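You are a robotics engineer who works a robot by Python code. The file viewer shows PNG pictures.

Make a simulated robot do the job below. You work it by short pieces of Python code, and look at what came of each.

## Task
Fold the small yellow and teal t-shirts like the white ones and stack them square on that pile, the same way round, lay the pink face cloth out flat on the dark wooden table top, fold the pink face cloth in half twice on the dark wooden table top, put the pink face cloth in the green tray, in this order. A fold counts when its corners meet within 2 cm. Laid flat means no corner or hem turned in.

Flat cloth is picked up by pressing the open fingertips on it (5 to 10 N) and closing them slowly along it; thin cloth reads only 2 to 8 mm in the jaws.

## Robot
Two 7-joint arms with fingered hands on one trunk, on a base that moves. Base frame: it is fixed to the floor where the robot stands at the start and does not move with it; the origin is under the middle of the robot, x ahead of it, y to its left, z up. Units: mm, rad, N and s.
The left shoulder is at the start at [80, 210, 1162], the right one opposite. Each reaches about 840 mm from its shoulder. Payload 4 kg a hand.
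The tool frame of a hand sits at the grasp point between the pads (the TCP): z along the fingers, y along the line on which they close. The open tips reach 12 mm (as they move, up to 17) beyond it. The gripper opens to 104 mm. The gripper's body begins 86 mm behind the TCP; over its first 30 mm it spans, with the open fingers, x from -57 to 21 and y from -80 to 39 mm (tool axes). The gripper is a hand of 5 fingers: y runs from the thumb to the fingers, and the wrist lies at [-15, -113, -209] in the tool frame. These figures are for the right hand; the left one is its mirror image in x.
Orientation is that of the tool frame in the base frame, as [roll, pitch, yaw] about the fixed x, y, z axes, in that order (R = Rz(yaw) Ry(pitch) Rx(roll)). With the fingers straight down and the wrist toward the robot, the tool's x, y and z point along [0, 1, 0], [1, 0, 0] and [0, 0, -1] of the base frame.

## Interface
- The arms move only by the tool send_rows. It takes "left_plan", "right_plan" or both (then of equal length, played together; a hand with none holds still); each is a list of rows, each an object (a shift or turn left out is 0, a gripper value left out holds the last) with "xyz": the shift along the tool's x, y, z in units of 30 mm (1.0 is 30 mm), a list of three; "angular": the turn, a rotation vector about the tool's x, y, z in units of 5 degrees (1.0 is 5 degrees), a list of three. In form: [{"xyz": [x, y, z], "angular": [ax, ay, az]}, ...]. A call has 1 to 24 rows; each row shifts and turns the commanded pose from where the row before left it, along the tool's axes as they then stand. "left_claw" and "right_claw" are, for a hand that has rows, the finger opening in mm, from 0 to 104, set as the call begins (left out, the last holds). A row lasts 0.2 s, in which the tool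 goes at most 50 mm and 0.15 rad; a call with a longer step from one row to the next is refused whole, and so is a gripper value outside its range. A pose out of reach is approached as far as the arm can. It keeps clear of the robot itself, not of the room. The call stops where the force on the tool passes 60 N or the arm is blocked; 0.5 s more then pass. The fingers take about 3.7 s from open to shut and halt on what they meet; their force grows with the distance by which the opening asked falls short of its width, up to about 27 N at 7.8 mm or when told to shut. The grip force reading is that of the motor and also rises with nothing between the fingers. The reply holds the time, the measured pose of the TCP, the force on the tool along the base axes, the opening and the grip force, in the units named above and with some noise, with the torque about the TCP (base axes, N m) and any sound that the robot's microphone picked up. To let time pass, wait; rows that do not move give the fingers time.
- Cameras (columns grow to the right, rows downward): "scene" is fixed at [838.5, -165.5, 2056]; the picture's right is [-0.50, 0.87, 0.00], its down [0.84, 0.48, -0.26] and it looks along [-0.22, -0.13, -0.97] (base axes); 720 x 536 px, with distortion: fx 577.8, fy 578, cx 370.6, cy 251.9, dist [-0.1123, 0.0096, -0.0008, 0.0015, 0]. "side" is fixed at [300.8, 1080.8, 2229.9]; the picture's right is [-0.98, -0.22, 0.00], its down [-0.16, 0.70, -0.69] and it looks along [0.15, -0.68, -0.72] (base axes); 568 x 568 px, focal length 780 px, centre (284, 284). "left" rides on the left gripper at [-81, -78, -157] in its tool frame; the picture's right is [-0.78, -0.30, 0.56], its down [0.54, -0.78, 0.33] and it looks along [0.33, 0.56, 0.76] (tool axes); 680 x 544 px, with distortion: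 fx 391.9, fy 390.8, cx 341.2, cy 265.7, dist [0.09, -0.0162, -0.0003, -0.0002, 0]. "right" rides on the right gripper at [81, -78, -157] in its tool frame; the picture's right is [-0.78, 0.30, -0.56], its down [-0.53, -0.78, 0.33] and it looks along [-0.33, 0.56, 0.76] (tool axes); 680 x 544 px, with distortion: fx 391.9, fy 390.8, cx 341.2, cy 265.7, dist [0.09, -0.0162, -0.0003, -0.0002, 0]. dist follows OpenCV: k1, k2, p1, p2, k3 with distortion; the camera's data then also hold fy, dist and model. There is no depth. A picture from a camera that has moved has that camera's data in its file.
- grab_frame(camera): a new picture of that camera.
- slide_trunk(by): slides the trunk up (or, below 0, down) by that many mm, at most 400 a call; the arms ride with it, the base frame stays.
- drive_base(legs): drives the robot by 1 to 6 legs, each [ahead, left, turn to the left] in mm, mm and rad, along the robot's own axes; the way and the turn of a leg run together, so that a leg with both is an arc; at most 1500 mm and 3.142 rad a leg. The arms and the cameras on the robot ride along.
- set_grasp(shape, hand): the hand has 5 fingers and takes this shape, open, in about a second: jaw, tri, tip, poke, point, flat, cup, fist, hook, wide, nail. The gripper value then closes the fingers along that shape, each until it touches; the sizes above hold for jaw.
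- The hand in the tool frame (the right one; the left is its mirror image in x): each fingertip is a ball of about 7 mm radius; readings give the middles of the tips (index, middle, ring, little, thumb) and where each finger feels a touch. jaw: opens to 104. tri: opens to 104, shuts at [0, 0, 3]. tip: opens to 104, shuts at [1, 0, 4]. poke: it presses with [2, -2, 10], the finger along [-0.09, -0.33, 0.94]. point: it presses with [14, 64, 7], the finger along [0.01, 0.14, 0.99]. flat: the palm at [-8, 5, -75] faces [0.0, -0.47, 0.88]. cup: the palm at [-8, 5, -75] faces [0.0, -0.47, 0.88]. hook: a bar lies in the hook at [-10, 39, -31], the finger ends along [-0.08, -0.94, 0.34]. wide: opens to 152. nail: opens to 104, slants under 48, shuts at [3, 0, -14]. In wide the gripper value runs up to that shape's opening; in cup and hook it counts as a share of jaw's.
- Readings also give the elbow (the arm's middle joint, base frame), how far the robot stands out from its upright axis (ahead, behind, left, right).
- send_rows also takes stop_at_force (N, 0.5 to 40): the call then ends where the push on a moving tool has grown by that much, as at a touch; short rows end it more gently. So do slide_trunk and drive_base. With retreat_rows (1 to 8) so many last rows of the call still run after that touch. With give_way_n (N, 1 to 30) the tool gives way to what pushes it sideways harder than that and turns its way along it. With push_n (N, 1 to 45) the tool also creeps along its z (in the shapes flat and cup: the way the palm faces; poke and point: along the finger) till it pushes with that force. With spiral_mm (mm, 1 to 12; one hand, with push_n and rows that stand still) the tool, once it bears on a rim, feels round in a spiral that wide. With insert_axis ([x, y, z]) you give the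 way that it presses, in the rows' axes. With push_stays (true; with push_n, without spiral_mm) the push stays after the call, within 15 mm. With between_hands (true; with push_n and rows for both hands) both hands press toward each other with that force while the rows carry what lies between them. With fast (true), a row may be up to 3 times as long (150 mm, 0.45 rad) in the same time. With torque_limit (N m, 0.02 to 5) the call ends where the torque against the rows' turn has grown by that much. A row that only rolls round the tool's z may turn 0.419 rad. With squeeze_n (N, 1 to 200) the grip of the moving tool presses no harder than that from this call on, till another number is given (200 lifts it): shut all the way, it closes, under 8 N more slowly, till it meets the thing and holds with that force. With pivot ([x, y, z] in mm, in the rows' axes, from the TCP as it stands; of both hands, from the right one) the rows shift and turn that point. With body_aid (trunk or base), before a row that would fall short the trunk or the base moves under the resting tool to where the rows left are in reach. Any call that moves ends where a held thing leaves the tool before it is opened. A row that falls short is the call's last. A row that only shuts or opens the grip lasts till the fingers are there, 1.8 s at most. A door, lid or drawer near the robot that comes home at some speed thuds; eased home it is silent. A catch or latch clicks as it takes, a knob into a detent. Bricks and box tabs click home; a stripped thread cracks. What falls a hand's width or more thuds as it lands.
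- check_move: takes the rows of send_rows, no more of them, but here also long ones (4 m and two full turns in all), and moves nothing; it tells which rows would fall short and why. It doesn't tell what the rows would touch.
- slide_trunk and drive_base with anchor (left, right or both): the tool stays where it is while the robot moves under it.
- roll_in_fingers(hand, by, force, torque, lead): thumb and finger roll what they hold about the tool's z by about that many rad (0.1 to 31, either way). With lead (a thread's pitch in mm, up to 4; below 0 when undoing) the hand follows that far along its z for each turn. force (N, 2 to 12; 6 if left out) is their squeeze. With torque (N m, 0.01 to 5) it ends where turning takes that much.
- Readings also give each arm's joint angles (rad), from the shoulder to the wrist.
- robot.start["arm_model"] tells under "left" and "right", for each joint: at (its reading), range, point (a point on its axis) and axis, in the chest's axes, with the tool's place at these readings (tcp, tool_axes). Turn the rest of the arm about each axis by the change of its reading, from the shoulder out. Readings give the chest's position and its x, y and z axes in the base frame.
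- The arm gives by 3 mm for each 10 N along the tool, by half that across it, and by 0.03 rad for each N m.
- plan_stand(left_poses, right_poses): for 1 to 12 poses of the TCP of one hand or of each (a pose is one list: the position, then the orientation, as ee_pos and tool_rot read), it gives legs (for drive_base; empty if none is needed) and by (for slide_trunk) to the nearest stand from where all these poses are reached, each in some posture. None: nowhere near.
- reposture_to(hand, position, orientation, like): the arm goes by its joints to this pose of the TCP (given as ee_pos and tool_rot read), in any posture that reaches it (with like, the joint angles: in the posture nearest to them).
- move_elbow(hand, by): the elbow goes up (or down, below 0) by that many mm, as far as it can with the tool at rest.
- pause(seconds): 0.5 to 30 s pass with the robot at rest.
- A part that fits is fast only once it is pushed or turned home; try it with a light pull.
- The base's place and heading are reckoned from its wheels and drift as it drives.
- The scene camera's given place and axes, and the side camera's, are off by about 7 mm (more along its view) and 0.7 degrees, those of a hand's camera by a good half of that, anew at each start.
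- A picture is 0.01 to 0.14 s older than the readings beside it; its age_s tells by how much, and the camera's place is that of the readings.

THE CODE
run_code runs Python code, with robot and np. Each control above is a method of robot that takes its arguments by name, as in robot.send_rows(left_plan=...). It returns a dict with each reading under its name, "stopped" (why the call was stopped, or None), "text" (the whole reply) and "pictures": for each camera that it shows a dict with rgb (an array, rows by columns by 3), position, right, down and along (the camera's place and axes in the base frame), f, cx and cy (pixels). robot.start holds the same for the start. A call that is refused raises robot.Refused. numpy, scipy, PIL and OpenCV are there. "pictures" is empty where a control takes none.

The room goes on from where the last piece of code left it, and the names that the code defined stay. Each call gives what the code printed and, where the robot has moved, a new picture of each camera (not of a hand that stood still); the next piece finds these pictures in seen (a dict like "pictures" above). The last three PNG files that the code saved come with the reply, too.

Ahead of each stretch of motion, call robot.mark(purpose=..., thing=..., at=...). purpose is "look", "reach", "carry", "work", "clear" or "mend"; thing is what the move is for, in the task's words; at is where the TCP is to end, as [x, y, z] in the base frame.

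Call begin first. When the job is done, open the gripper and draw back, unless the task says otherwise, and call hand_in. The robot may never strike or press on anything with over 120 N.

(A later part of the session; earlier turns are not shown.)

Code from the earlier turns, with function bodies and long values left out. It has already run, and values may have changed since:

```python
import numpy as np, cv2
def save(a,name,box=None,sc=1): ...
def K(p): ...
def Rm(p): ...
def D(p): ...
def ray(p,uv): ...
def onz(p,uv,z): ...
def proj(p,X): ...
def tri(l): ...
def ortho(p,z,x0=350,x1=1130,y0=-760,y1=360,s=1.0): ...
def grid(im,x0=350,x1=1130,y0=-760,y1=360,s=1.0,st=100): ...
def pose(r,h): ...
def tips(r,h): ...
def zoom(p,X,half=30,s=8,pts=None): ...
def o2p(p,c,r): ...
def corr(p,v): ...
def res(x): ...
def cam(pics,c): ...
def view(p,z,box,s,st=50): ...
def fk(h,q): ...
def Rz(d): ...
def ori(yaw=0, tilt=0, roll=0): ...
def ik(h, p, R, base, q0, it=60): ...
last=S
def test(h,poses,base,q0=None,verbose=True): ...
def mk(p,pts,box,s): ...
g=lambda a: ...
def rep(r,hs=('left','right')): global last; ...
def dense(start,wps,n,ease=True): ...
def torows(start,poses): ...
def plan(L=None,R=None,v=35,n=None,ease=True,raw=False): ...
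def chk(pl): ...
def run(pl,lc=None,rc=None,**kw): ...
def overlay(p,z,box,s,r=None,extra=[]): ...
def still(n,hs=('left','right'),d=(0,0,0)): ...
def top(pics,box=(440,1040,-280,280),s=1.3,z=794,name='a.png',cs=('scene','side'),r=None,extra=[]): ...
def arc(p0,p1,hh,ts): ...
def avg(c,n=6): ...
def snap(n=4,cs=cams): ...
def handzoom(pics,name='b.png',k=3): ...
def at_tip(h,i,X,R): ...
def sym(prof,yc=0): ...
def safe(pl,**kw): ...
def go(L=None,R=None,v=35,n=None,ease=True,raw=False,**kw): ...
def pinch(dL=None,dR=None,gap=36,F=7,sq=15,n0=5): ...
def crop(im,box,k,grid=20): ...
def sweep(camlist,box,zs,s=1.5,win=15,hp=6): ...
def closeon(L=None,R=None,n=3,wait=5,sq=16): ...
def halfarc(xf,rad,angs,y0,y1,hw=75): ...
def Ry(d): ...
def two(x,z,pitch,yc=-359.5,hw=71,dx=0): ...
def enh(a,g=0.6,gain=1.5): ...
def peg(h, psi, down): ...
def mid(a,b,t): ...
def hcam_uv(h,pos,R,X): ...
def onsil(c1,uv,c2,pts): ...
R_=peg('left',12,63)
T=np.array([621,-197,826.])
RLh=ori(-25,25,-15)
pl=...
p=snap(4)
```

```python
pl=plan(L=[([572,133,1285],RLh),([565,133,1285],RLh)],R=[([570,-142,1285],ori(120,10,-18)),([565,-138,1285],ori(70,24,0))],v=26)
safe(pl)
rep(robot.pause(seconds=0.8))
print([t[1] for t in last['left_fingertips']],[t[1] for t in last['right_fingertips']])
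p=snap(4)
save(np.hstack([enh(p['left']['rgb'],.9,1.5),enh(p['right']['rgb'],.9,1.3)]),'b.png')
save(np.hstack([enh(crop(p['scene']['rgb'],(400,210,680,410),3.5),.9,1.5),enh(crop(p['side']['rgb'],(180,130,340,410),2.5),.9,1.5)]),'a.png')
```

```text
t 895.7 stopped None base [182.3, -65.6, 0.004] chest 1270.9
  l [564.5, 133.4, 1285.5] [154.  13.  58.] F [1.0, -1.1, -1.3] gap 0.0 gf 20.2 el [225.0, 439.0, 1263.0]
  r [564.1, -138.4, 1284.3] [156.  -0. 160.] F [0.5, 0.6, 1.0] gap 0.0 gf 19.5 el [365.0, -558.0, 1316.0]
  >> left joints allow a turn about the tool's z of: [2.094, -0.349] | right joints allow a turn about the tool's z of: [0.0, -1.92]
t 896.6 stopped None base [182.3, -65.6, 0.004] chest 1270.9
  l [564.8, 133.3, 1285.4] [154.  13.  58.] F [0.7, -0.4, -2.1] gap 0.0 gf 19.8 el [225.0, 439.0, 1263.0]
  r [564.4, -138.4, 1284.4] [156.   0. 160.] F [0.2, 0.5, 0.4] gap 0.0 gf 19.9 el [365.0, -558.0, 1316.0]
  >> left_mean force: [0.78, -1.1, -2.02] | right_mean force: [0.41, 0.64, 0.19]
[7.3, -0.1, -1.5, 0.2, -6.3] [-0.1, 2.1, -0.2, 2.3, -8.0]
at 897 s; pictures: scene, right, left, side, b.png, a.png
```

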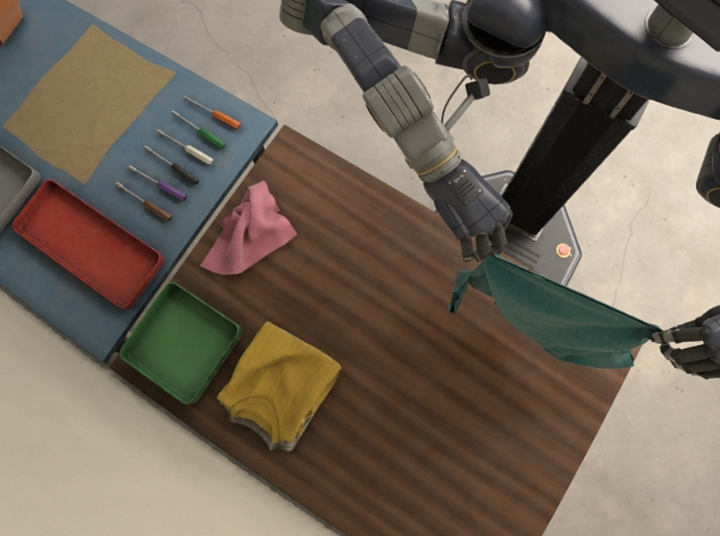

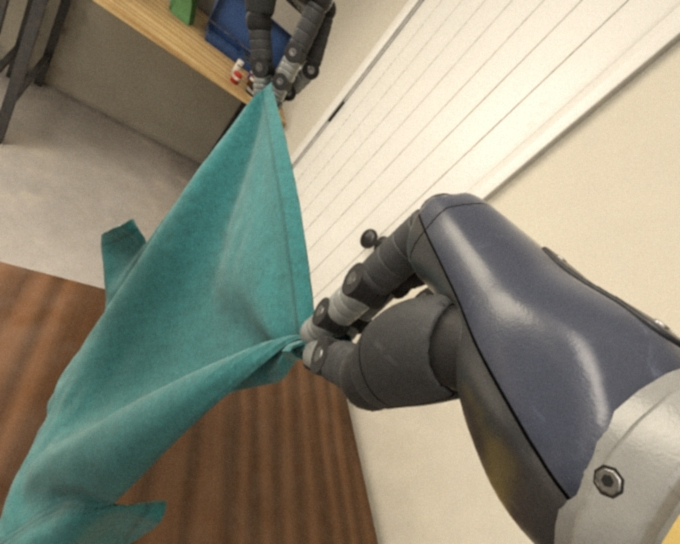

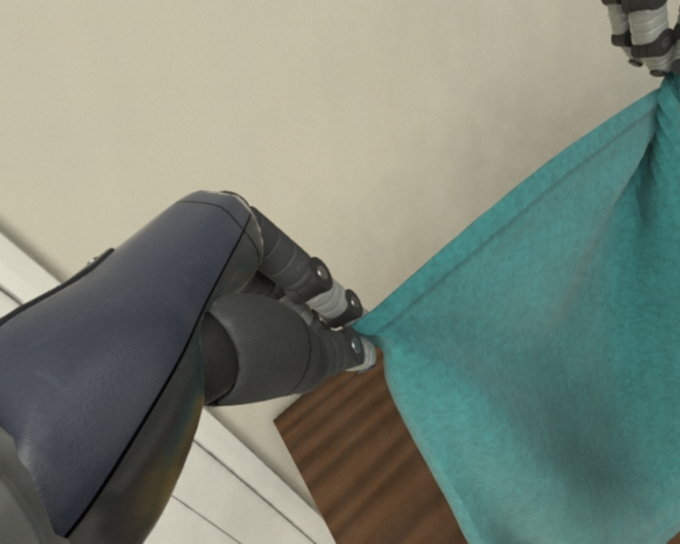

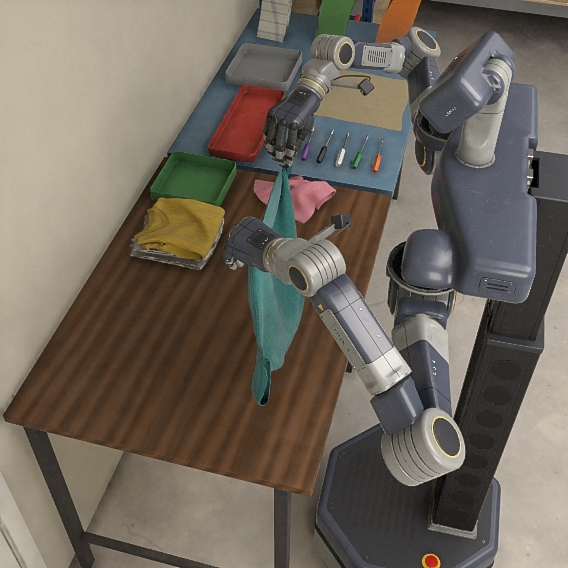

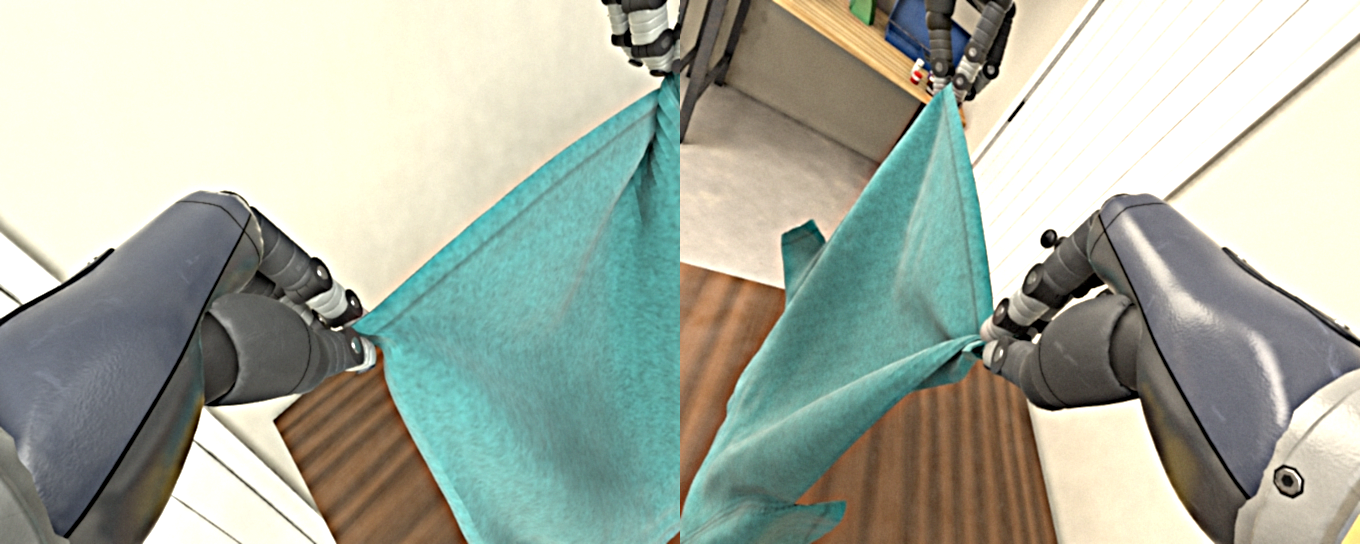

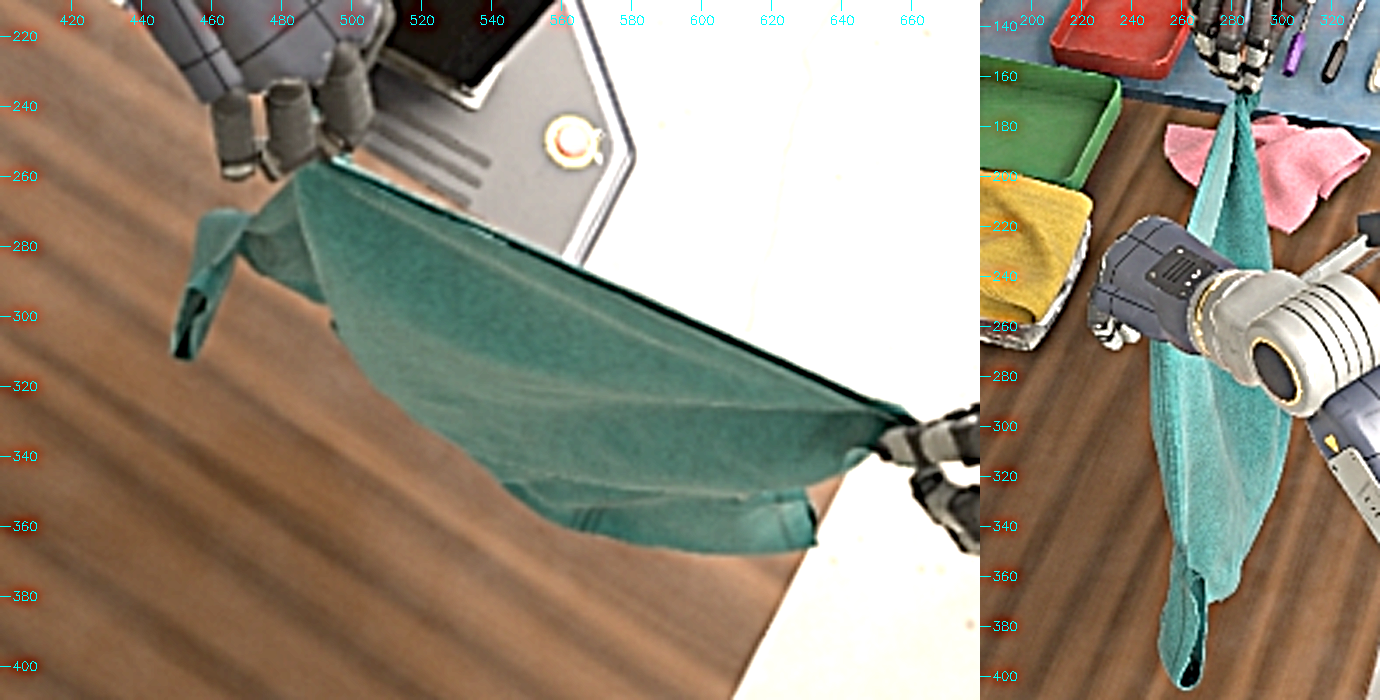

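```python
go(L=[([562,150,1280],RLh)],R=[([562,-148,1280],ori(70,24,0))],n=5)
rep(robot.pause(seconds=0.8))
print([t[1] for t in last['left_fingertips']],[t[1] for t in last['right_fingertips']])
p=snap(4)
save(np.hstack([enh(p['left']['rgb'],.9,1.5),enh(p['right']['rgb'],.9,1.3)]),'b.png')
save(np.hstack([enh(crop(p['scene']['rgb'],(400,210,680,410),3.5),.9,1.5),enh(crop(p['side']['rgb'],(180,130,340,410),2.5),.9,1.5)]),'a.png')
```

```text
t 898.0 stopped None base [182.3, -65.6, 0.004] chest 1271.7
  l [562.4, 149.5, 1279.4] [154.  13.  59.] F [-0.1, -1.0, -0.8] gap 0.0 gf 20.8 el [226.0, 437.0, 1235.0]
  r [562.4, -147.9, 1280.0] [156.  -0. 160.] F [-0.2, 4.6, -1.7] gap 0.0 gf 20.3 el [356.0, -562.0, 1309.0]
  >> left joints allow a turn about the tool's z of: [2.094, -0.524] | right joints allow a turn about the tool's z of: [0.0, -1.92]
t 898.9 stopped None base [182.3, -65.6, 0.004] chest 1271.7
  l [562.2, 149.8, 1279.8] [154.  13.  59.] F [0.3, -1.6, -1.4] gap 0.0 gf 19.9 el [225.0, 437.0, 1236.0]
  r [562.3, -147.8, 1280.1] [156.  -0. 160.] F [0.3, 4.0, -0.7] gap 0.0 gf 20.2 el [356.0, -562.0, 1309.0]
  >> left_mean force: [0.45, -1.59, -1.23] | right_mean force: [-0.09, 4.08, -1.24]
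[7.0, -0.1, -1.5, 0.2, -6.3] [-0.1, 2.1, -0.2, 2.3, -8.0]
at 899 s; pictures: scene, right, left, side, b.png, a.png
```

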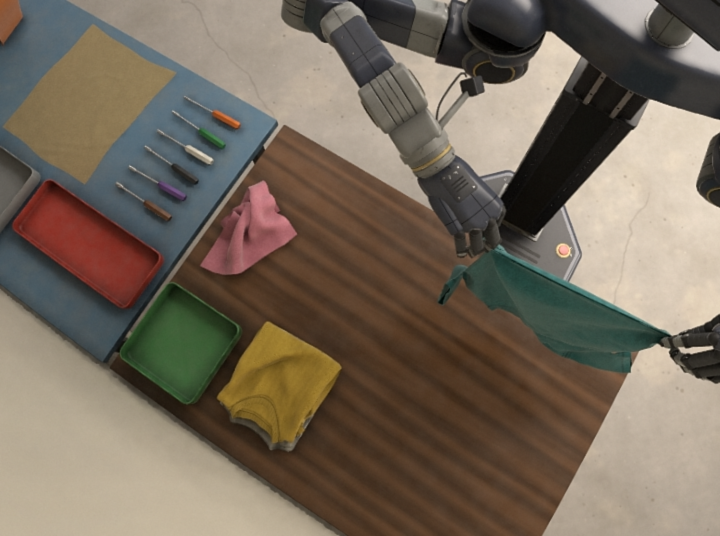

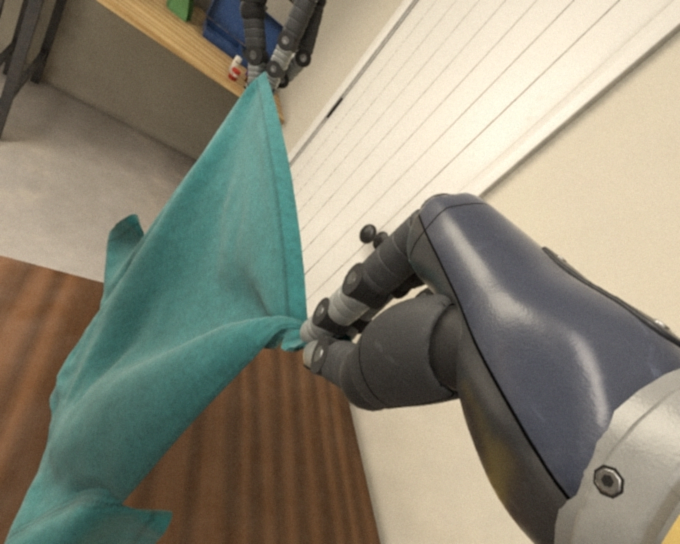

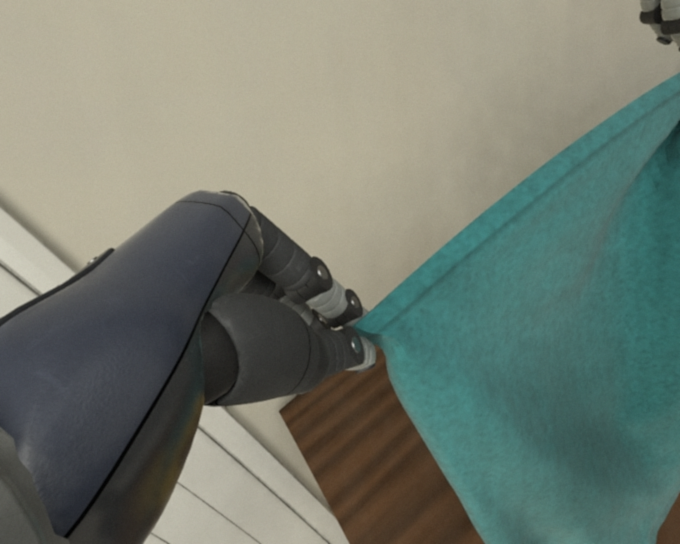

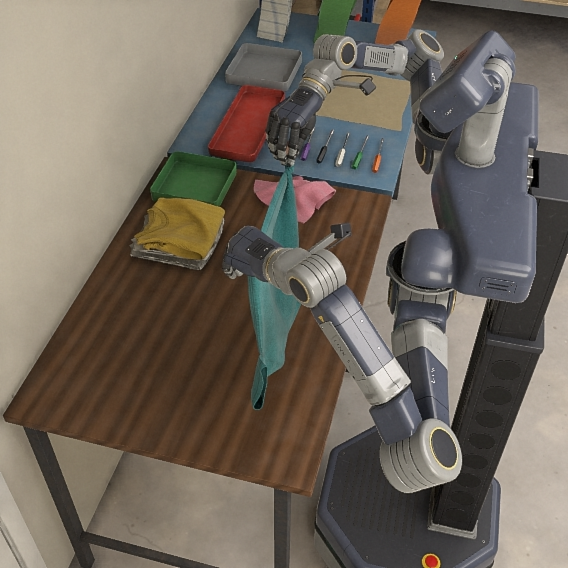

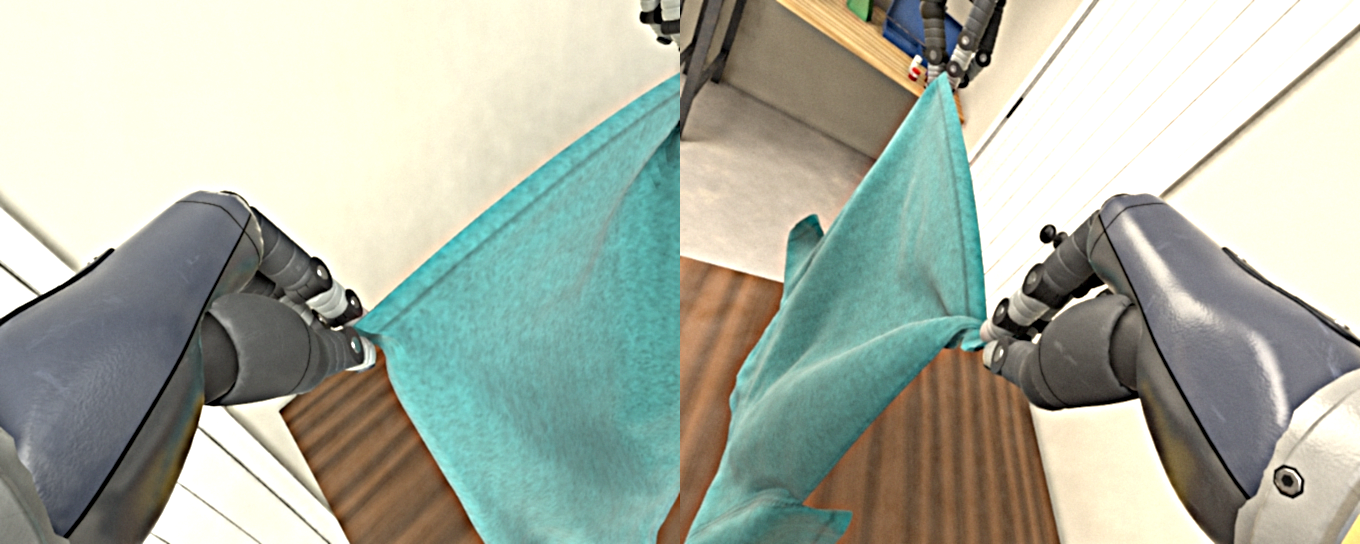

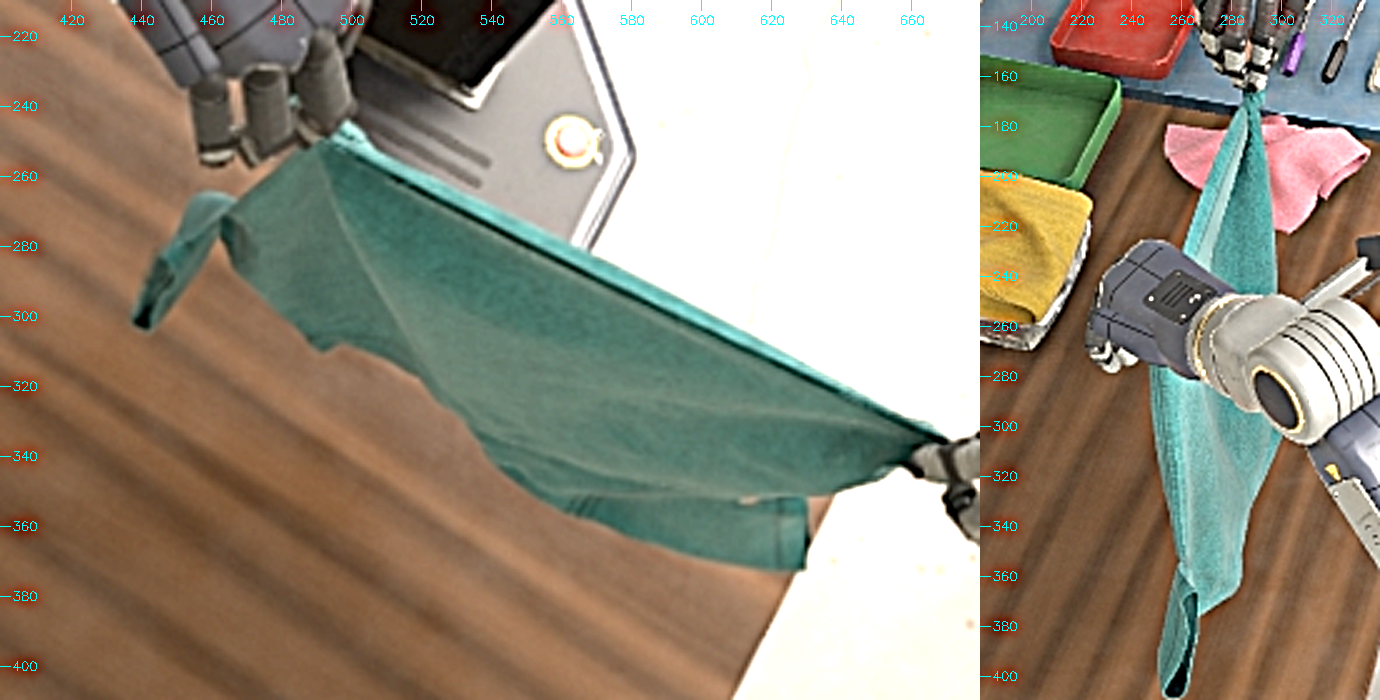

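```python
robot.mark(purpose='work',thing='teal t-shirt',at=[660,160,1045])
prof=[(515,-25,1255),(478,-42,1222),(482,-40,1192),(515,-22,1150),(580,2,1105),(660,12,1045)]
pl=plan(L=[([x,yc+148,z],ori(-35,25,-12)) for x,yc,z in prof],R=[([x,yc-148,z],ori(70,22,0)) for x,yc,z in prof],v=24)
safe(pl)
p=snap(4)
save(np.hstack([enh(p['left']['rgb'],.9,1.5),enh(p['right']['rgb'],.9,1.3)]),'b.png')
save(np.hstack([enh(overlay(cam(p,c),797,(400,800,-300,280),1.25,None,[]),.9,1.5) for c in('scene','side')]),'a.png')
```

```text
t 904.0 stopped None base [182.3, -65.6, 0.004] chest 1271.2
  l [660.0, 158.3, 1044.7] [154.  11.  50.] F [-1.3, -1.2, -1.0] gap 0.0 gf 19.9 el [286.0, 295.0, 1014.0]
  r [660.5, -137.0, 1044.9] [158.  -0. 160.] F [1.0, 3.4, 0.0] gap 0.0 gf 19.7 el [397.0, -526.0, 1167.0]
  >> left joints allow a turn about the tool's z of: [2.793, -2.967] | right joints allow a turn about the tool's z of: [0.175, -2.618]
at 904 s; pictures: scene, right, left, side, b.png, a.png
```

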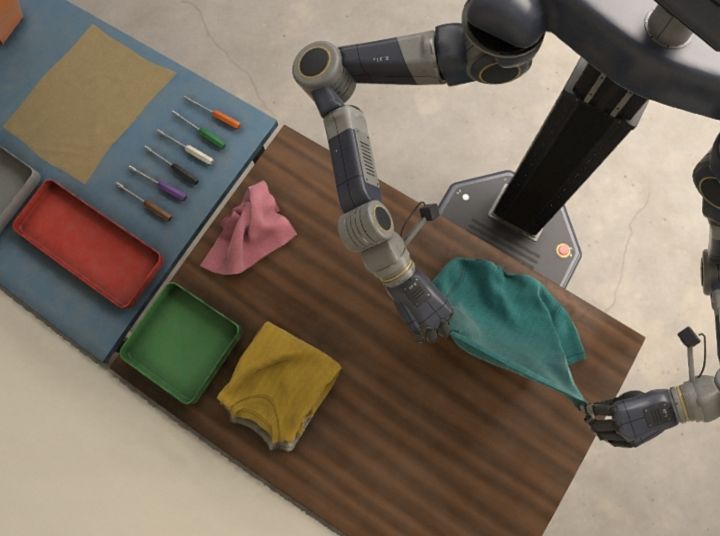

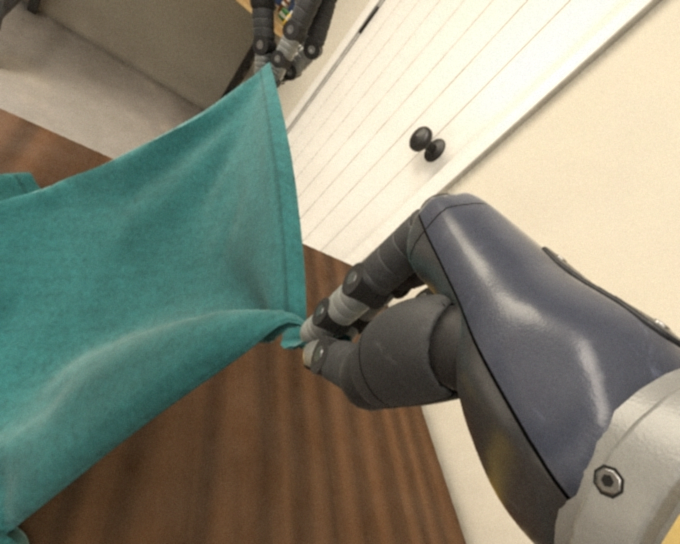

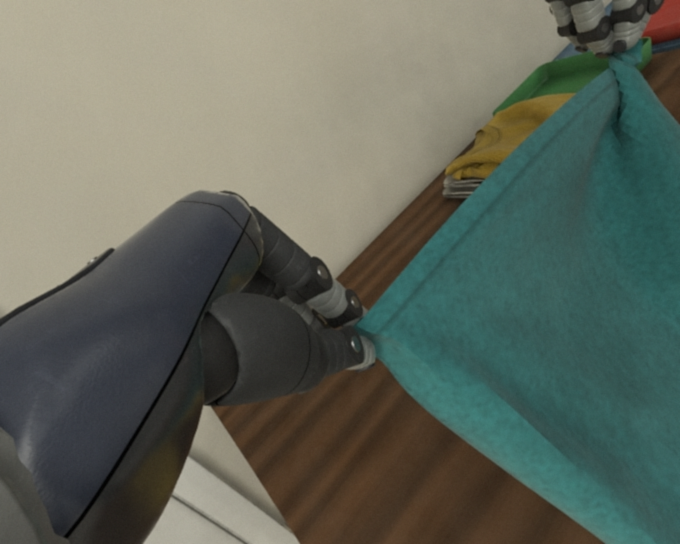

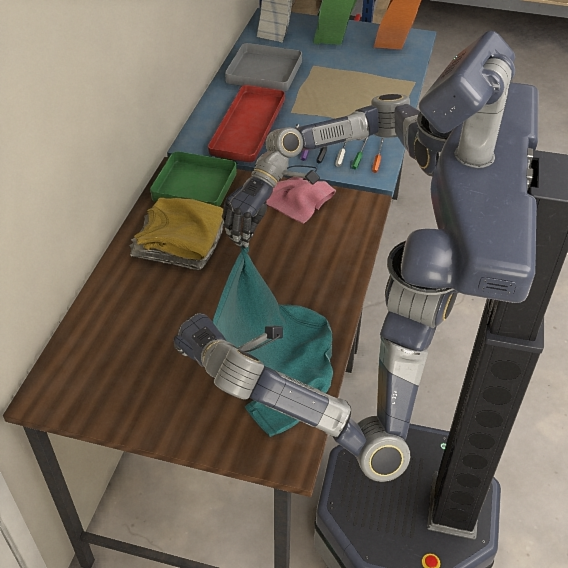

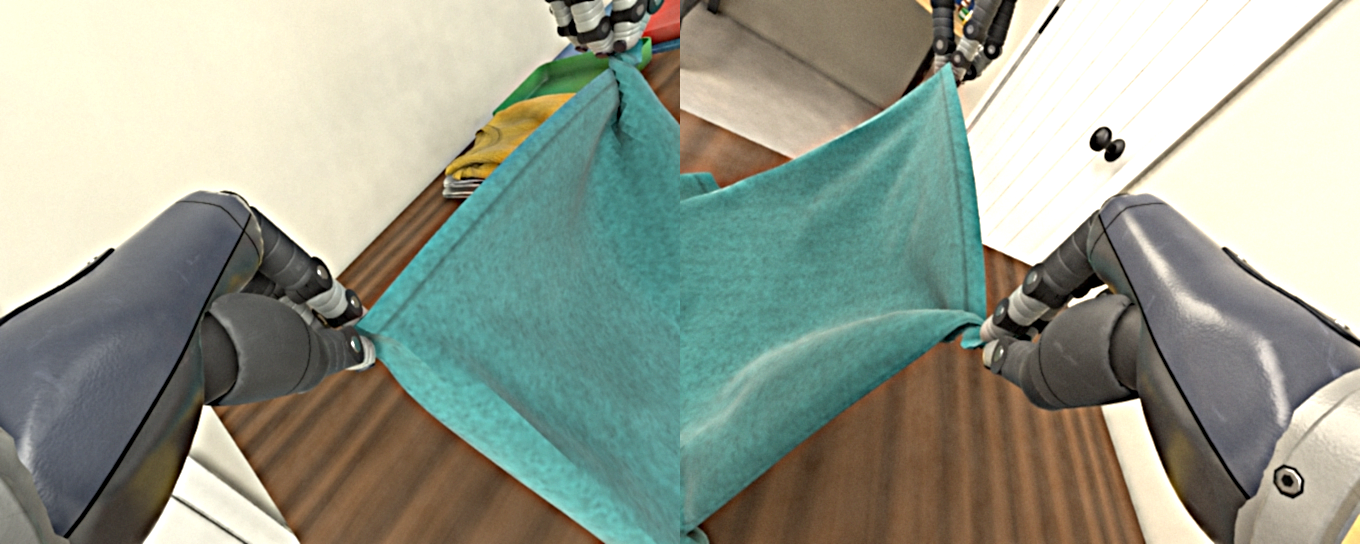

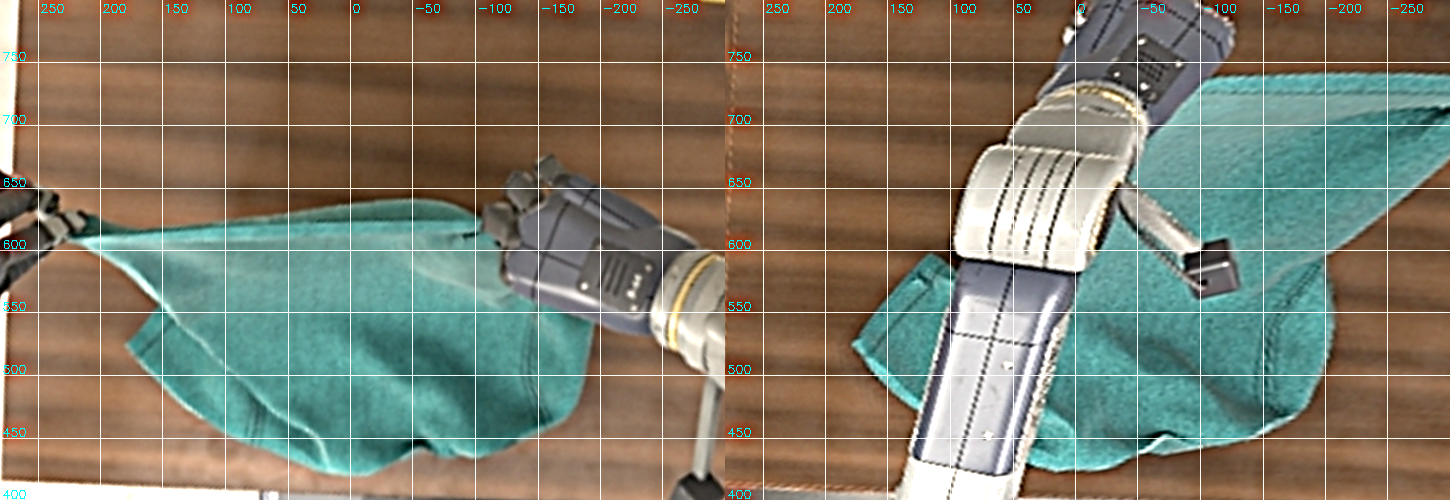

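```python
robot.mark(purpose='work',thing='teal t-shirt',at=[860,155,815])
prof=[(725,8,985),(790,6,915),(840,5,850),(858,5,817)]
pl=plan(L=[([x,yc+148,z],ori(-35,t,-8)) for (x,yc,z),t in zip(prof,(18,12,6,2))],R=[([x,yc-148,z+dz],ori(yw,t,0)) for (x,yc,z),yw,t,dz in zip(prof,(70,68,64,62),(20,18,16,14),(0,2,6,12))],v=26)
print(robot.check_move(**pl)['text'][:300])
```

```text
every row is in reach
left fingertips at the last pose, as now bent (base frame): [[861.0, 144.0, 813.0], [866.0, 164.0, 812.0], [874.0, 176.0, 814.0], [885.0, 190.0, 823.0], [855.0, 156.0, 813.0]]
right fingertips at the last pose, as now bent (base frame): [[855.0, -139.0, 827.0], [868.0, -144.0,
at 904 s; pictures: scene, side
```

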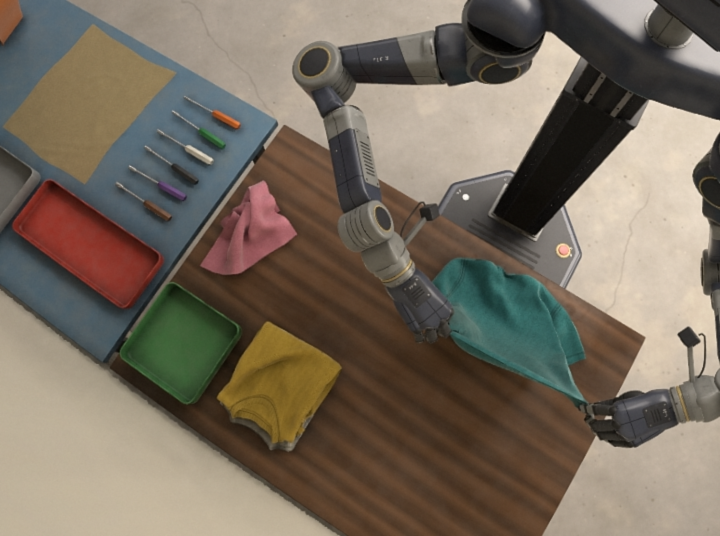

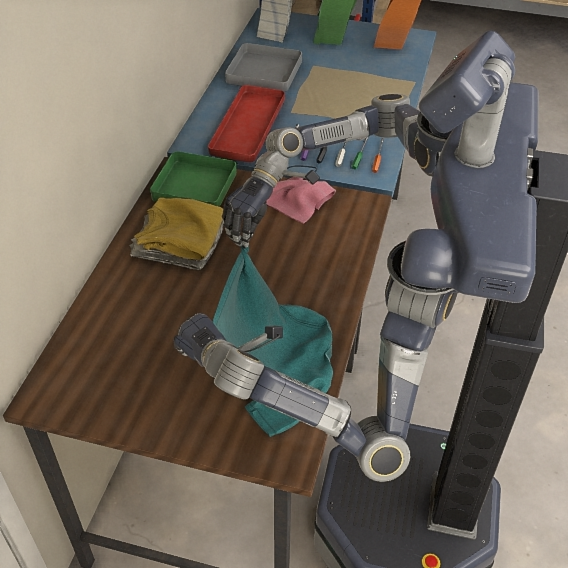

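```python
safe(pl)
robot.mark(purpose='clear',thing='teal t-shirt',at=[850,185,875])
pl=plan(L=[([864,158,819],ori(-35,2,-8))],R=[([860,-152,832],ori(62,14,0))],n=4)
for k in pl: pl[k]+=[{'xyz':[0,0,0]}]*3
run(pl,lc=38,rc=38)
go(L=[([862,168,850],ori(-42,5,-4)),([845,185,875],ori(-55,10))],R=[([856,-162,855],ori(60,12)),([842,-175,875],ori(55,10))],v=20)
p=snap(5)
save(np.hstack([enh(p['left']['rgb'],.9,1.5),enh(p['right']['rgb'],.9,1.3)]),'b.png')
save(np.hstack([enh(overlay(cam(p,c),797,(400,940,-290,280),1.25,last,[]),.9,1.5) for c in('scene','side')]),'a.png')
```

```text
t 908.6 stopped None base [182.3, -65.6, 0.004] chest 1270.9
  l [859.0, 153.8, 817.4] [178.   8.  55.] F [0.6, -0.8, -0.3] gap 0.0 gf 20.0 el [494.0, 239.0, 1106.0]
  r [859.5, -143.4, 830.3] [166.   0. 152.] F [-0.4, 3.1, -1.0] gap 0.0 gf 20.3 el [517.0, -332.0, 1121.0]
  >> left joints allow a turn about the tool's z of: [0.0, -1.745] | right joints allow a turn about the tool's z of: [0.349, 0.0]
t 910.0 stopped None base [182.3, -65.6, 0.004] chest 1270.9
  l [864.2, 158.1, 819.2] [178.   8.  55.] F [-0.4, -0.1, -0.9] gap 37.5 gf 0.2 el [502.0, 233.0, 1114.0]
  r [860.4, -152.1, 831.1] [166.   0. 152.] F [0.2, 2.5, 0.6] gap 38.1 gf 0.1 el [517.0, -335.0, 1122.0]
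  >> left_mean force: [-0.61, -0.11, -0.96] | right_mean force: [0.14, 2.43, 0.5] | left joints allow a turn about the tool's z of: [0.0, -1.745] | right joints allow a turn about the tool's z of: [0.349, 0.0]
t 912.2 stopped None base [182.3, -65.6, 0.004] chest 1270.3
  l [844.9, 185.2, 875.8] [170.   0.  35.] F [0.1, 1.0, -2.0] gap 37.5 gf 0.0 el [473.0, 279.0, 1107.0]
  r [841.0, -174.8, 875.1] [170.   0. 145.] F [1.0, -0.1, -1.3] gap 38.1 gf 0.2 el [495.0, -415.0, 1138.0]
  >> left joints allow a turn about the tool's z of: [0.175, -2.793] | right joints allow a turn about the tool's z of: [0.175, -0.524]
at 912 s; pictures: scene, right, left, side, b.png, a.png
```

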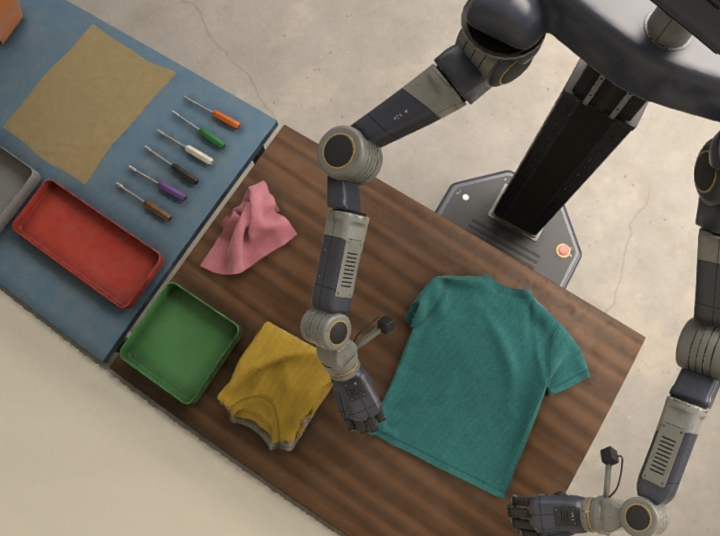

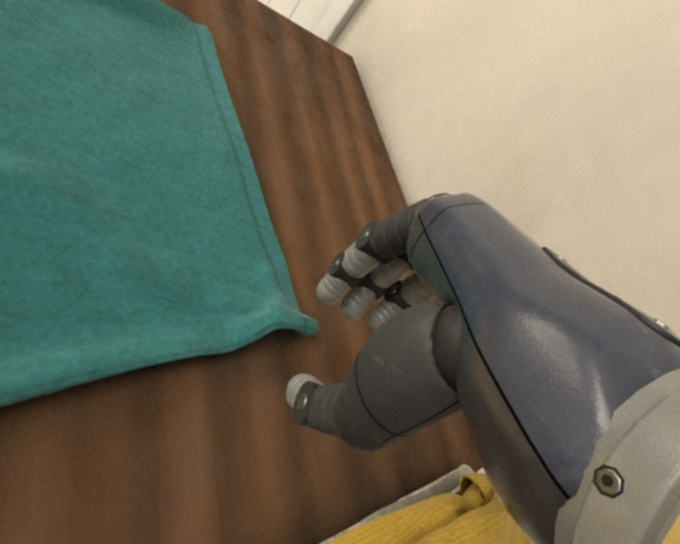

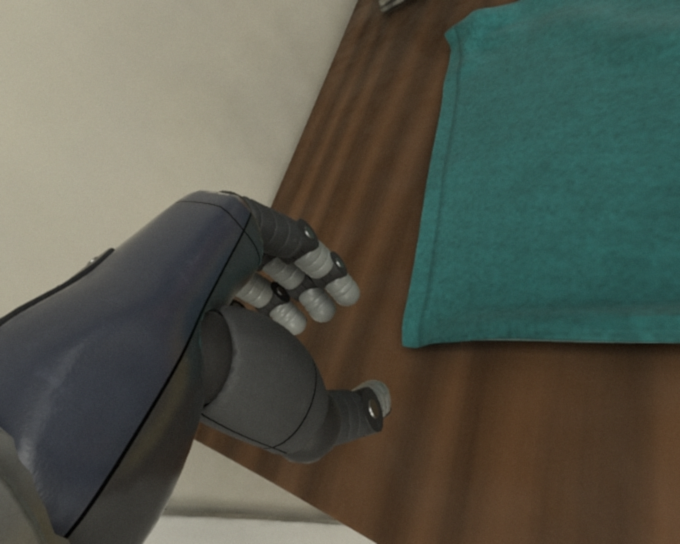

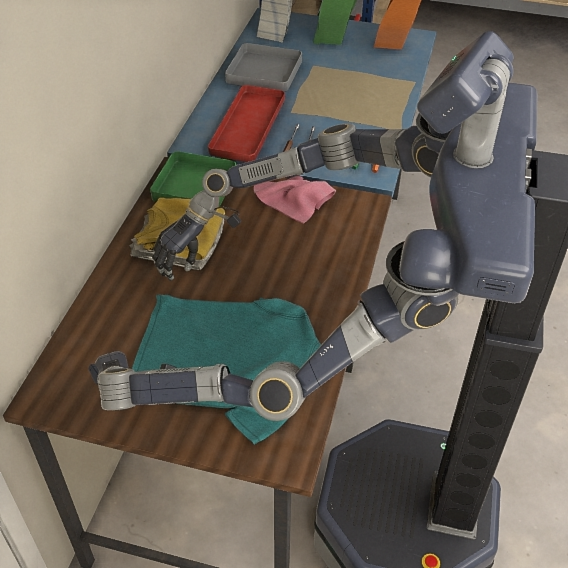

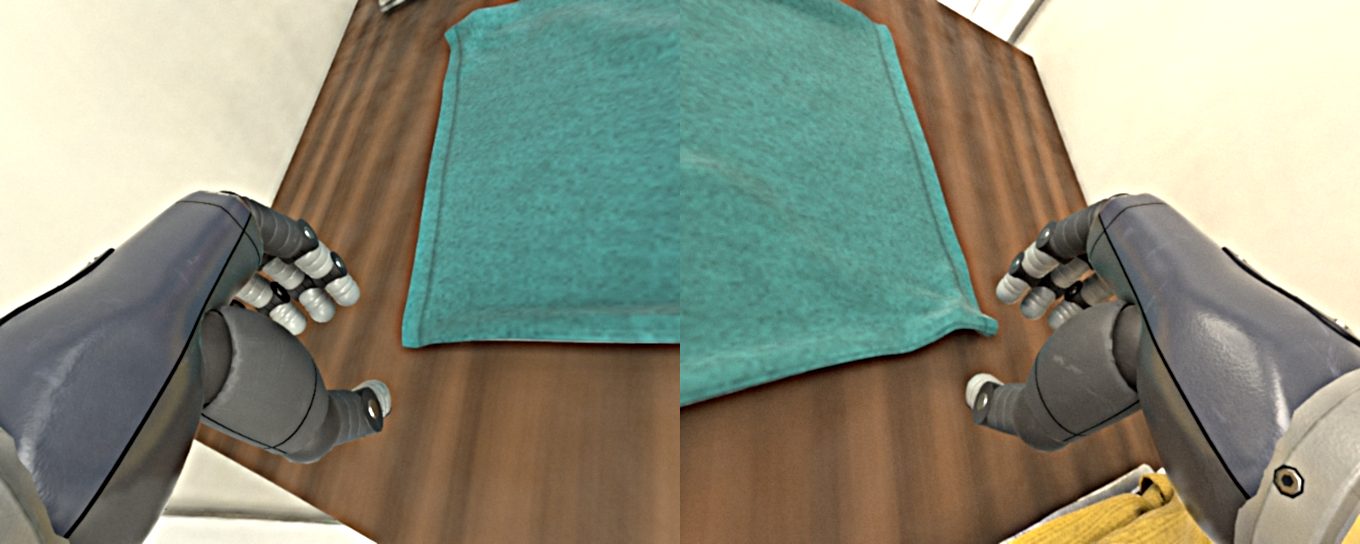

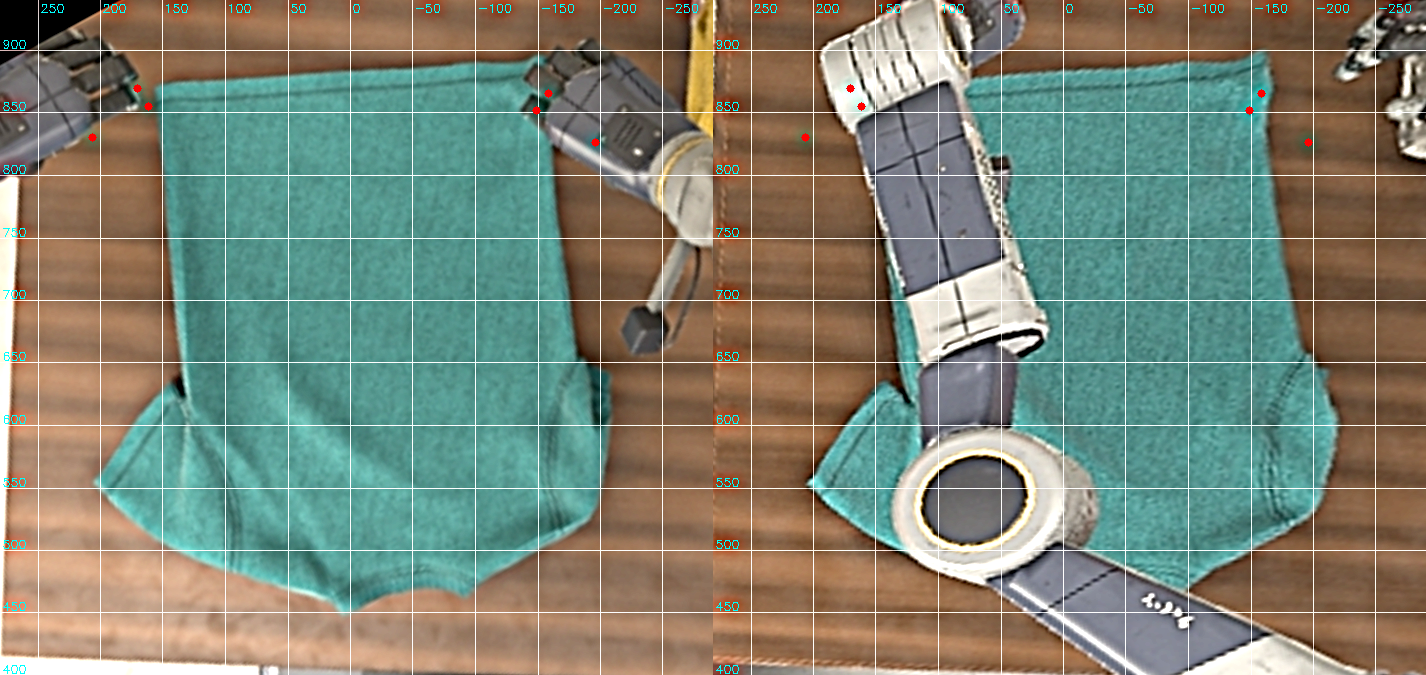

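```python
cl,cr,csc,csd=[cam(p,c) for c in('left','right','scene','side')]
print('L',tri([(cl,(403,346)),(cr,(205,27))]),'R',tri([(cl,(445,36)),(cr,(317,328))]))
save(np.hstack([enh(overlay(cl,797,(780,920,60,200),4,None,[]),.9,1.5),enh(overlay(cr,797,(780,920,-200,-60),4,None,[]),.9,1.5)]),'a.png')
robot.mark(purpose='reach',thing='teal t-shirt',at=[858,150,810])
rep(robot.drive_base(legs=[[55,0,0]],anchor='both'))
```

```text
L (array([868.7, 162.6, 794.7]), [0.1, 0.1]) R (array([ 897.6, -146.7,  802.5]), [1.2, 1.2])
t 914.4 stopped None base [239.1, -68.1, 0.002] chest 1271.0
  l [843.8, 184.5, 875.3] [170.   0.  35.] F [-0.7, -0.4, 0.2] gap 37.5 gf 0.0 el [468.0, 302.0, 1067.0]
  r [840.8, -174.9, 875.4] [170.   0. 145.] F [0.7, 1.3, 0.6] gap 38.1 gf 0.1 el [518.0, -458.0, 1139.0]
at 914 s; pictures: scene, side, a.png
```

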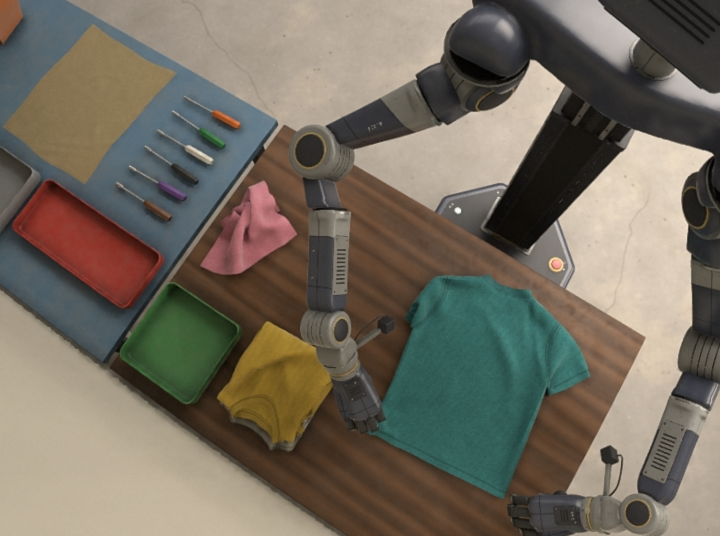

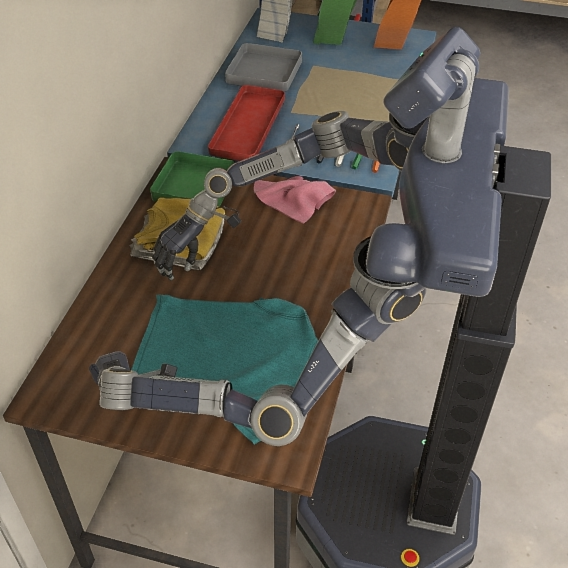

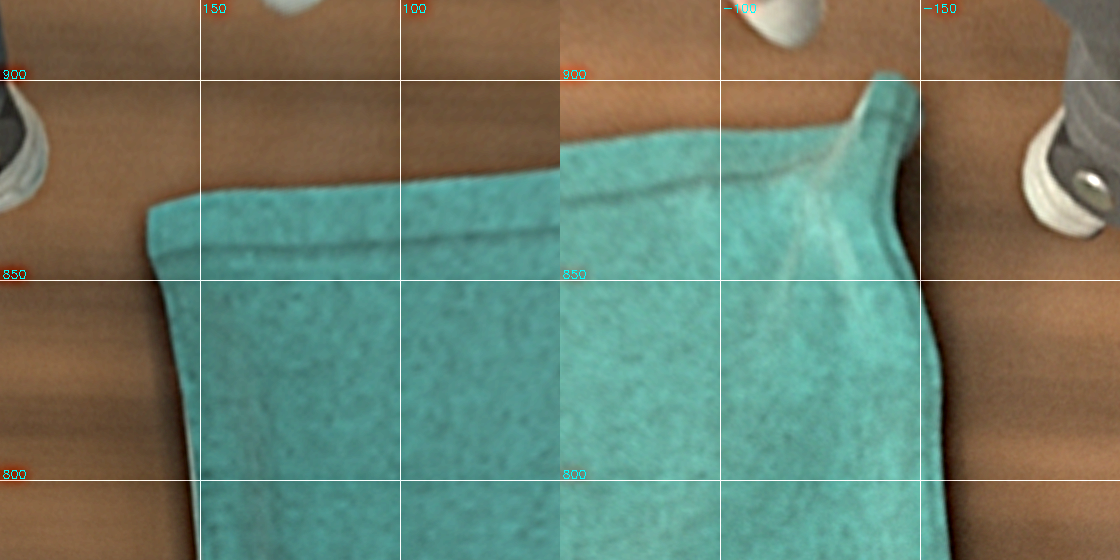

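```python
go(L=[([847,152,840],ori(-63,10)),([847,146.5,810],ori(-65,10))],R=[([866,-142,840],ori(72,10)),([869,-134,810],ori(75,10))],v=22)
r=pinch(dL=3,dR=3,gap=38,F=6,sq=20,n0=4)
p=snap(3,cs=('right','left'))
save(np.hstack([enh(p['left']['rgb'],.9,1.4),enh(p['right']['rgb'],.9,1.3)]),'b.png')
```

```text
t 916.5 stopped None base [239.2, -68.1, 0.002] chest 1271.0
  l [848.5, 146.7, 809.2] [170.   0.  25.] F [-0.7, 0.1, -0.1] gap 37.5 gf 0.1 el [506.0, 264.0, 1073.0]
  r [870.0, -133.9, 810.0] [170.   0. 165.] F [-1.5, 0.4, -2.0] gap 38.1 gf 0.1 el [570.0, -330.0, 1118.0]
  >> left joints allow a turn about the tool's z of: [0.175, -3.142] | right joints allow a turn about the tool's z of: [0.524, 0.0]
t 917.8 stopped None base [239.1, -68.1, 0.002] chest 1271.1
  l [848.7, 146.6, 806.8] [170.   0.  25.] F [-1.9, 2.0, 5.4] gap 37.8 gf 0.0 el [509.0, 262.0, 1074.0]
  r [870.3, -133.4, 806.9] [170.   0. 165.] F [-0.8, -0.8, 4.6] gap 36.6 gf 0.0 el [573.0, -320.0, 1119.0]
  >> left_mean force: [-1.47, 1.47, 4.34] | left_touch: [-, -, -, -, [-4.2, -31.8, 11.6]] | right_mean force: [-0.2, 0.01, 3.51] | right_touch: [-, -, -, -, [4.3, -30.4, 12.4]] | left joints allow a turn about the tool's z of: [0.175, -2.967] | right joints allow a turn about the tool's z of: [0.524, 0.0]
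t 921.6 stopped None base [239.2, -68.1, 0.002] chest 1271.0
  l [849.9, 143.4, 803.7] [170.  -0.  25.] F [-0.8, 2.1, 5.0] gap 0.0 gf 20.0 el [510.0, 259.0, 1074.0]
  r [871.1, -130.2, 804.0] [170.  -0. 165.] F [-0.1, 0.1, 5.7] gap 0.0 gf 19.8 el [576.0, -306.0, 1121.0]
  >> left_mean force: [-0.85, 1.83, 4.32] | left_touch: [-, -, -, -, [-4.1, -9.4, 11.9]] | right_mean force: [-0.2, -0.07, 5.7] | right_touch: [-, -, -, -, [1.5, -13.6, 11.5]] | left joints allow a turn about the tool's z of: [0.175, -2.967] | right joints allow a turn about the tool's z of: [0.524, 0.0]
left tips y [5.6, 0.7, 0.2, 1.2, -6.3]
right tips y [2.8, 3.6, 0.0, 1.8, -8.6]
at 922 s; pictures: scene, right, left, side, b.png
```

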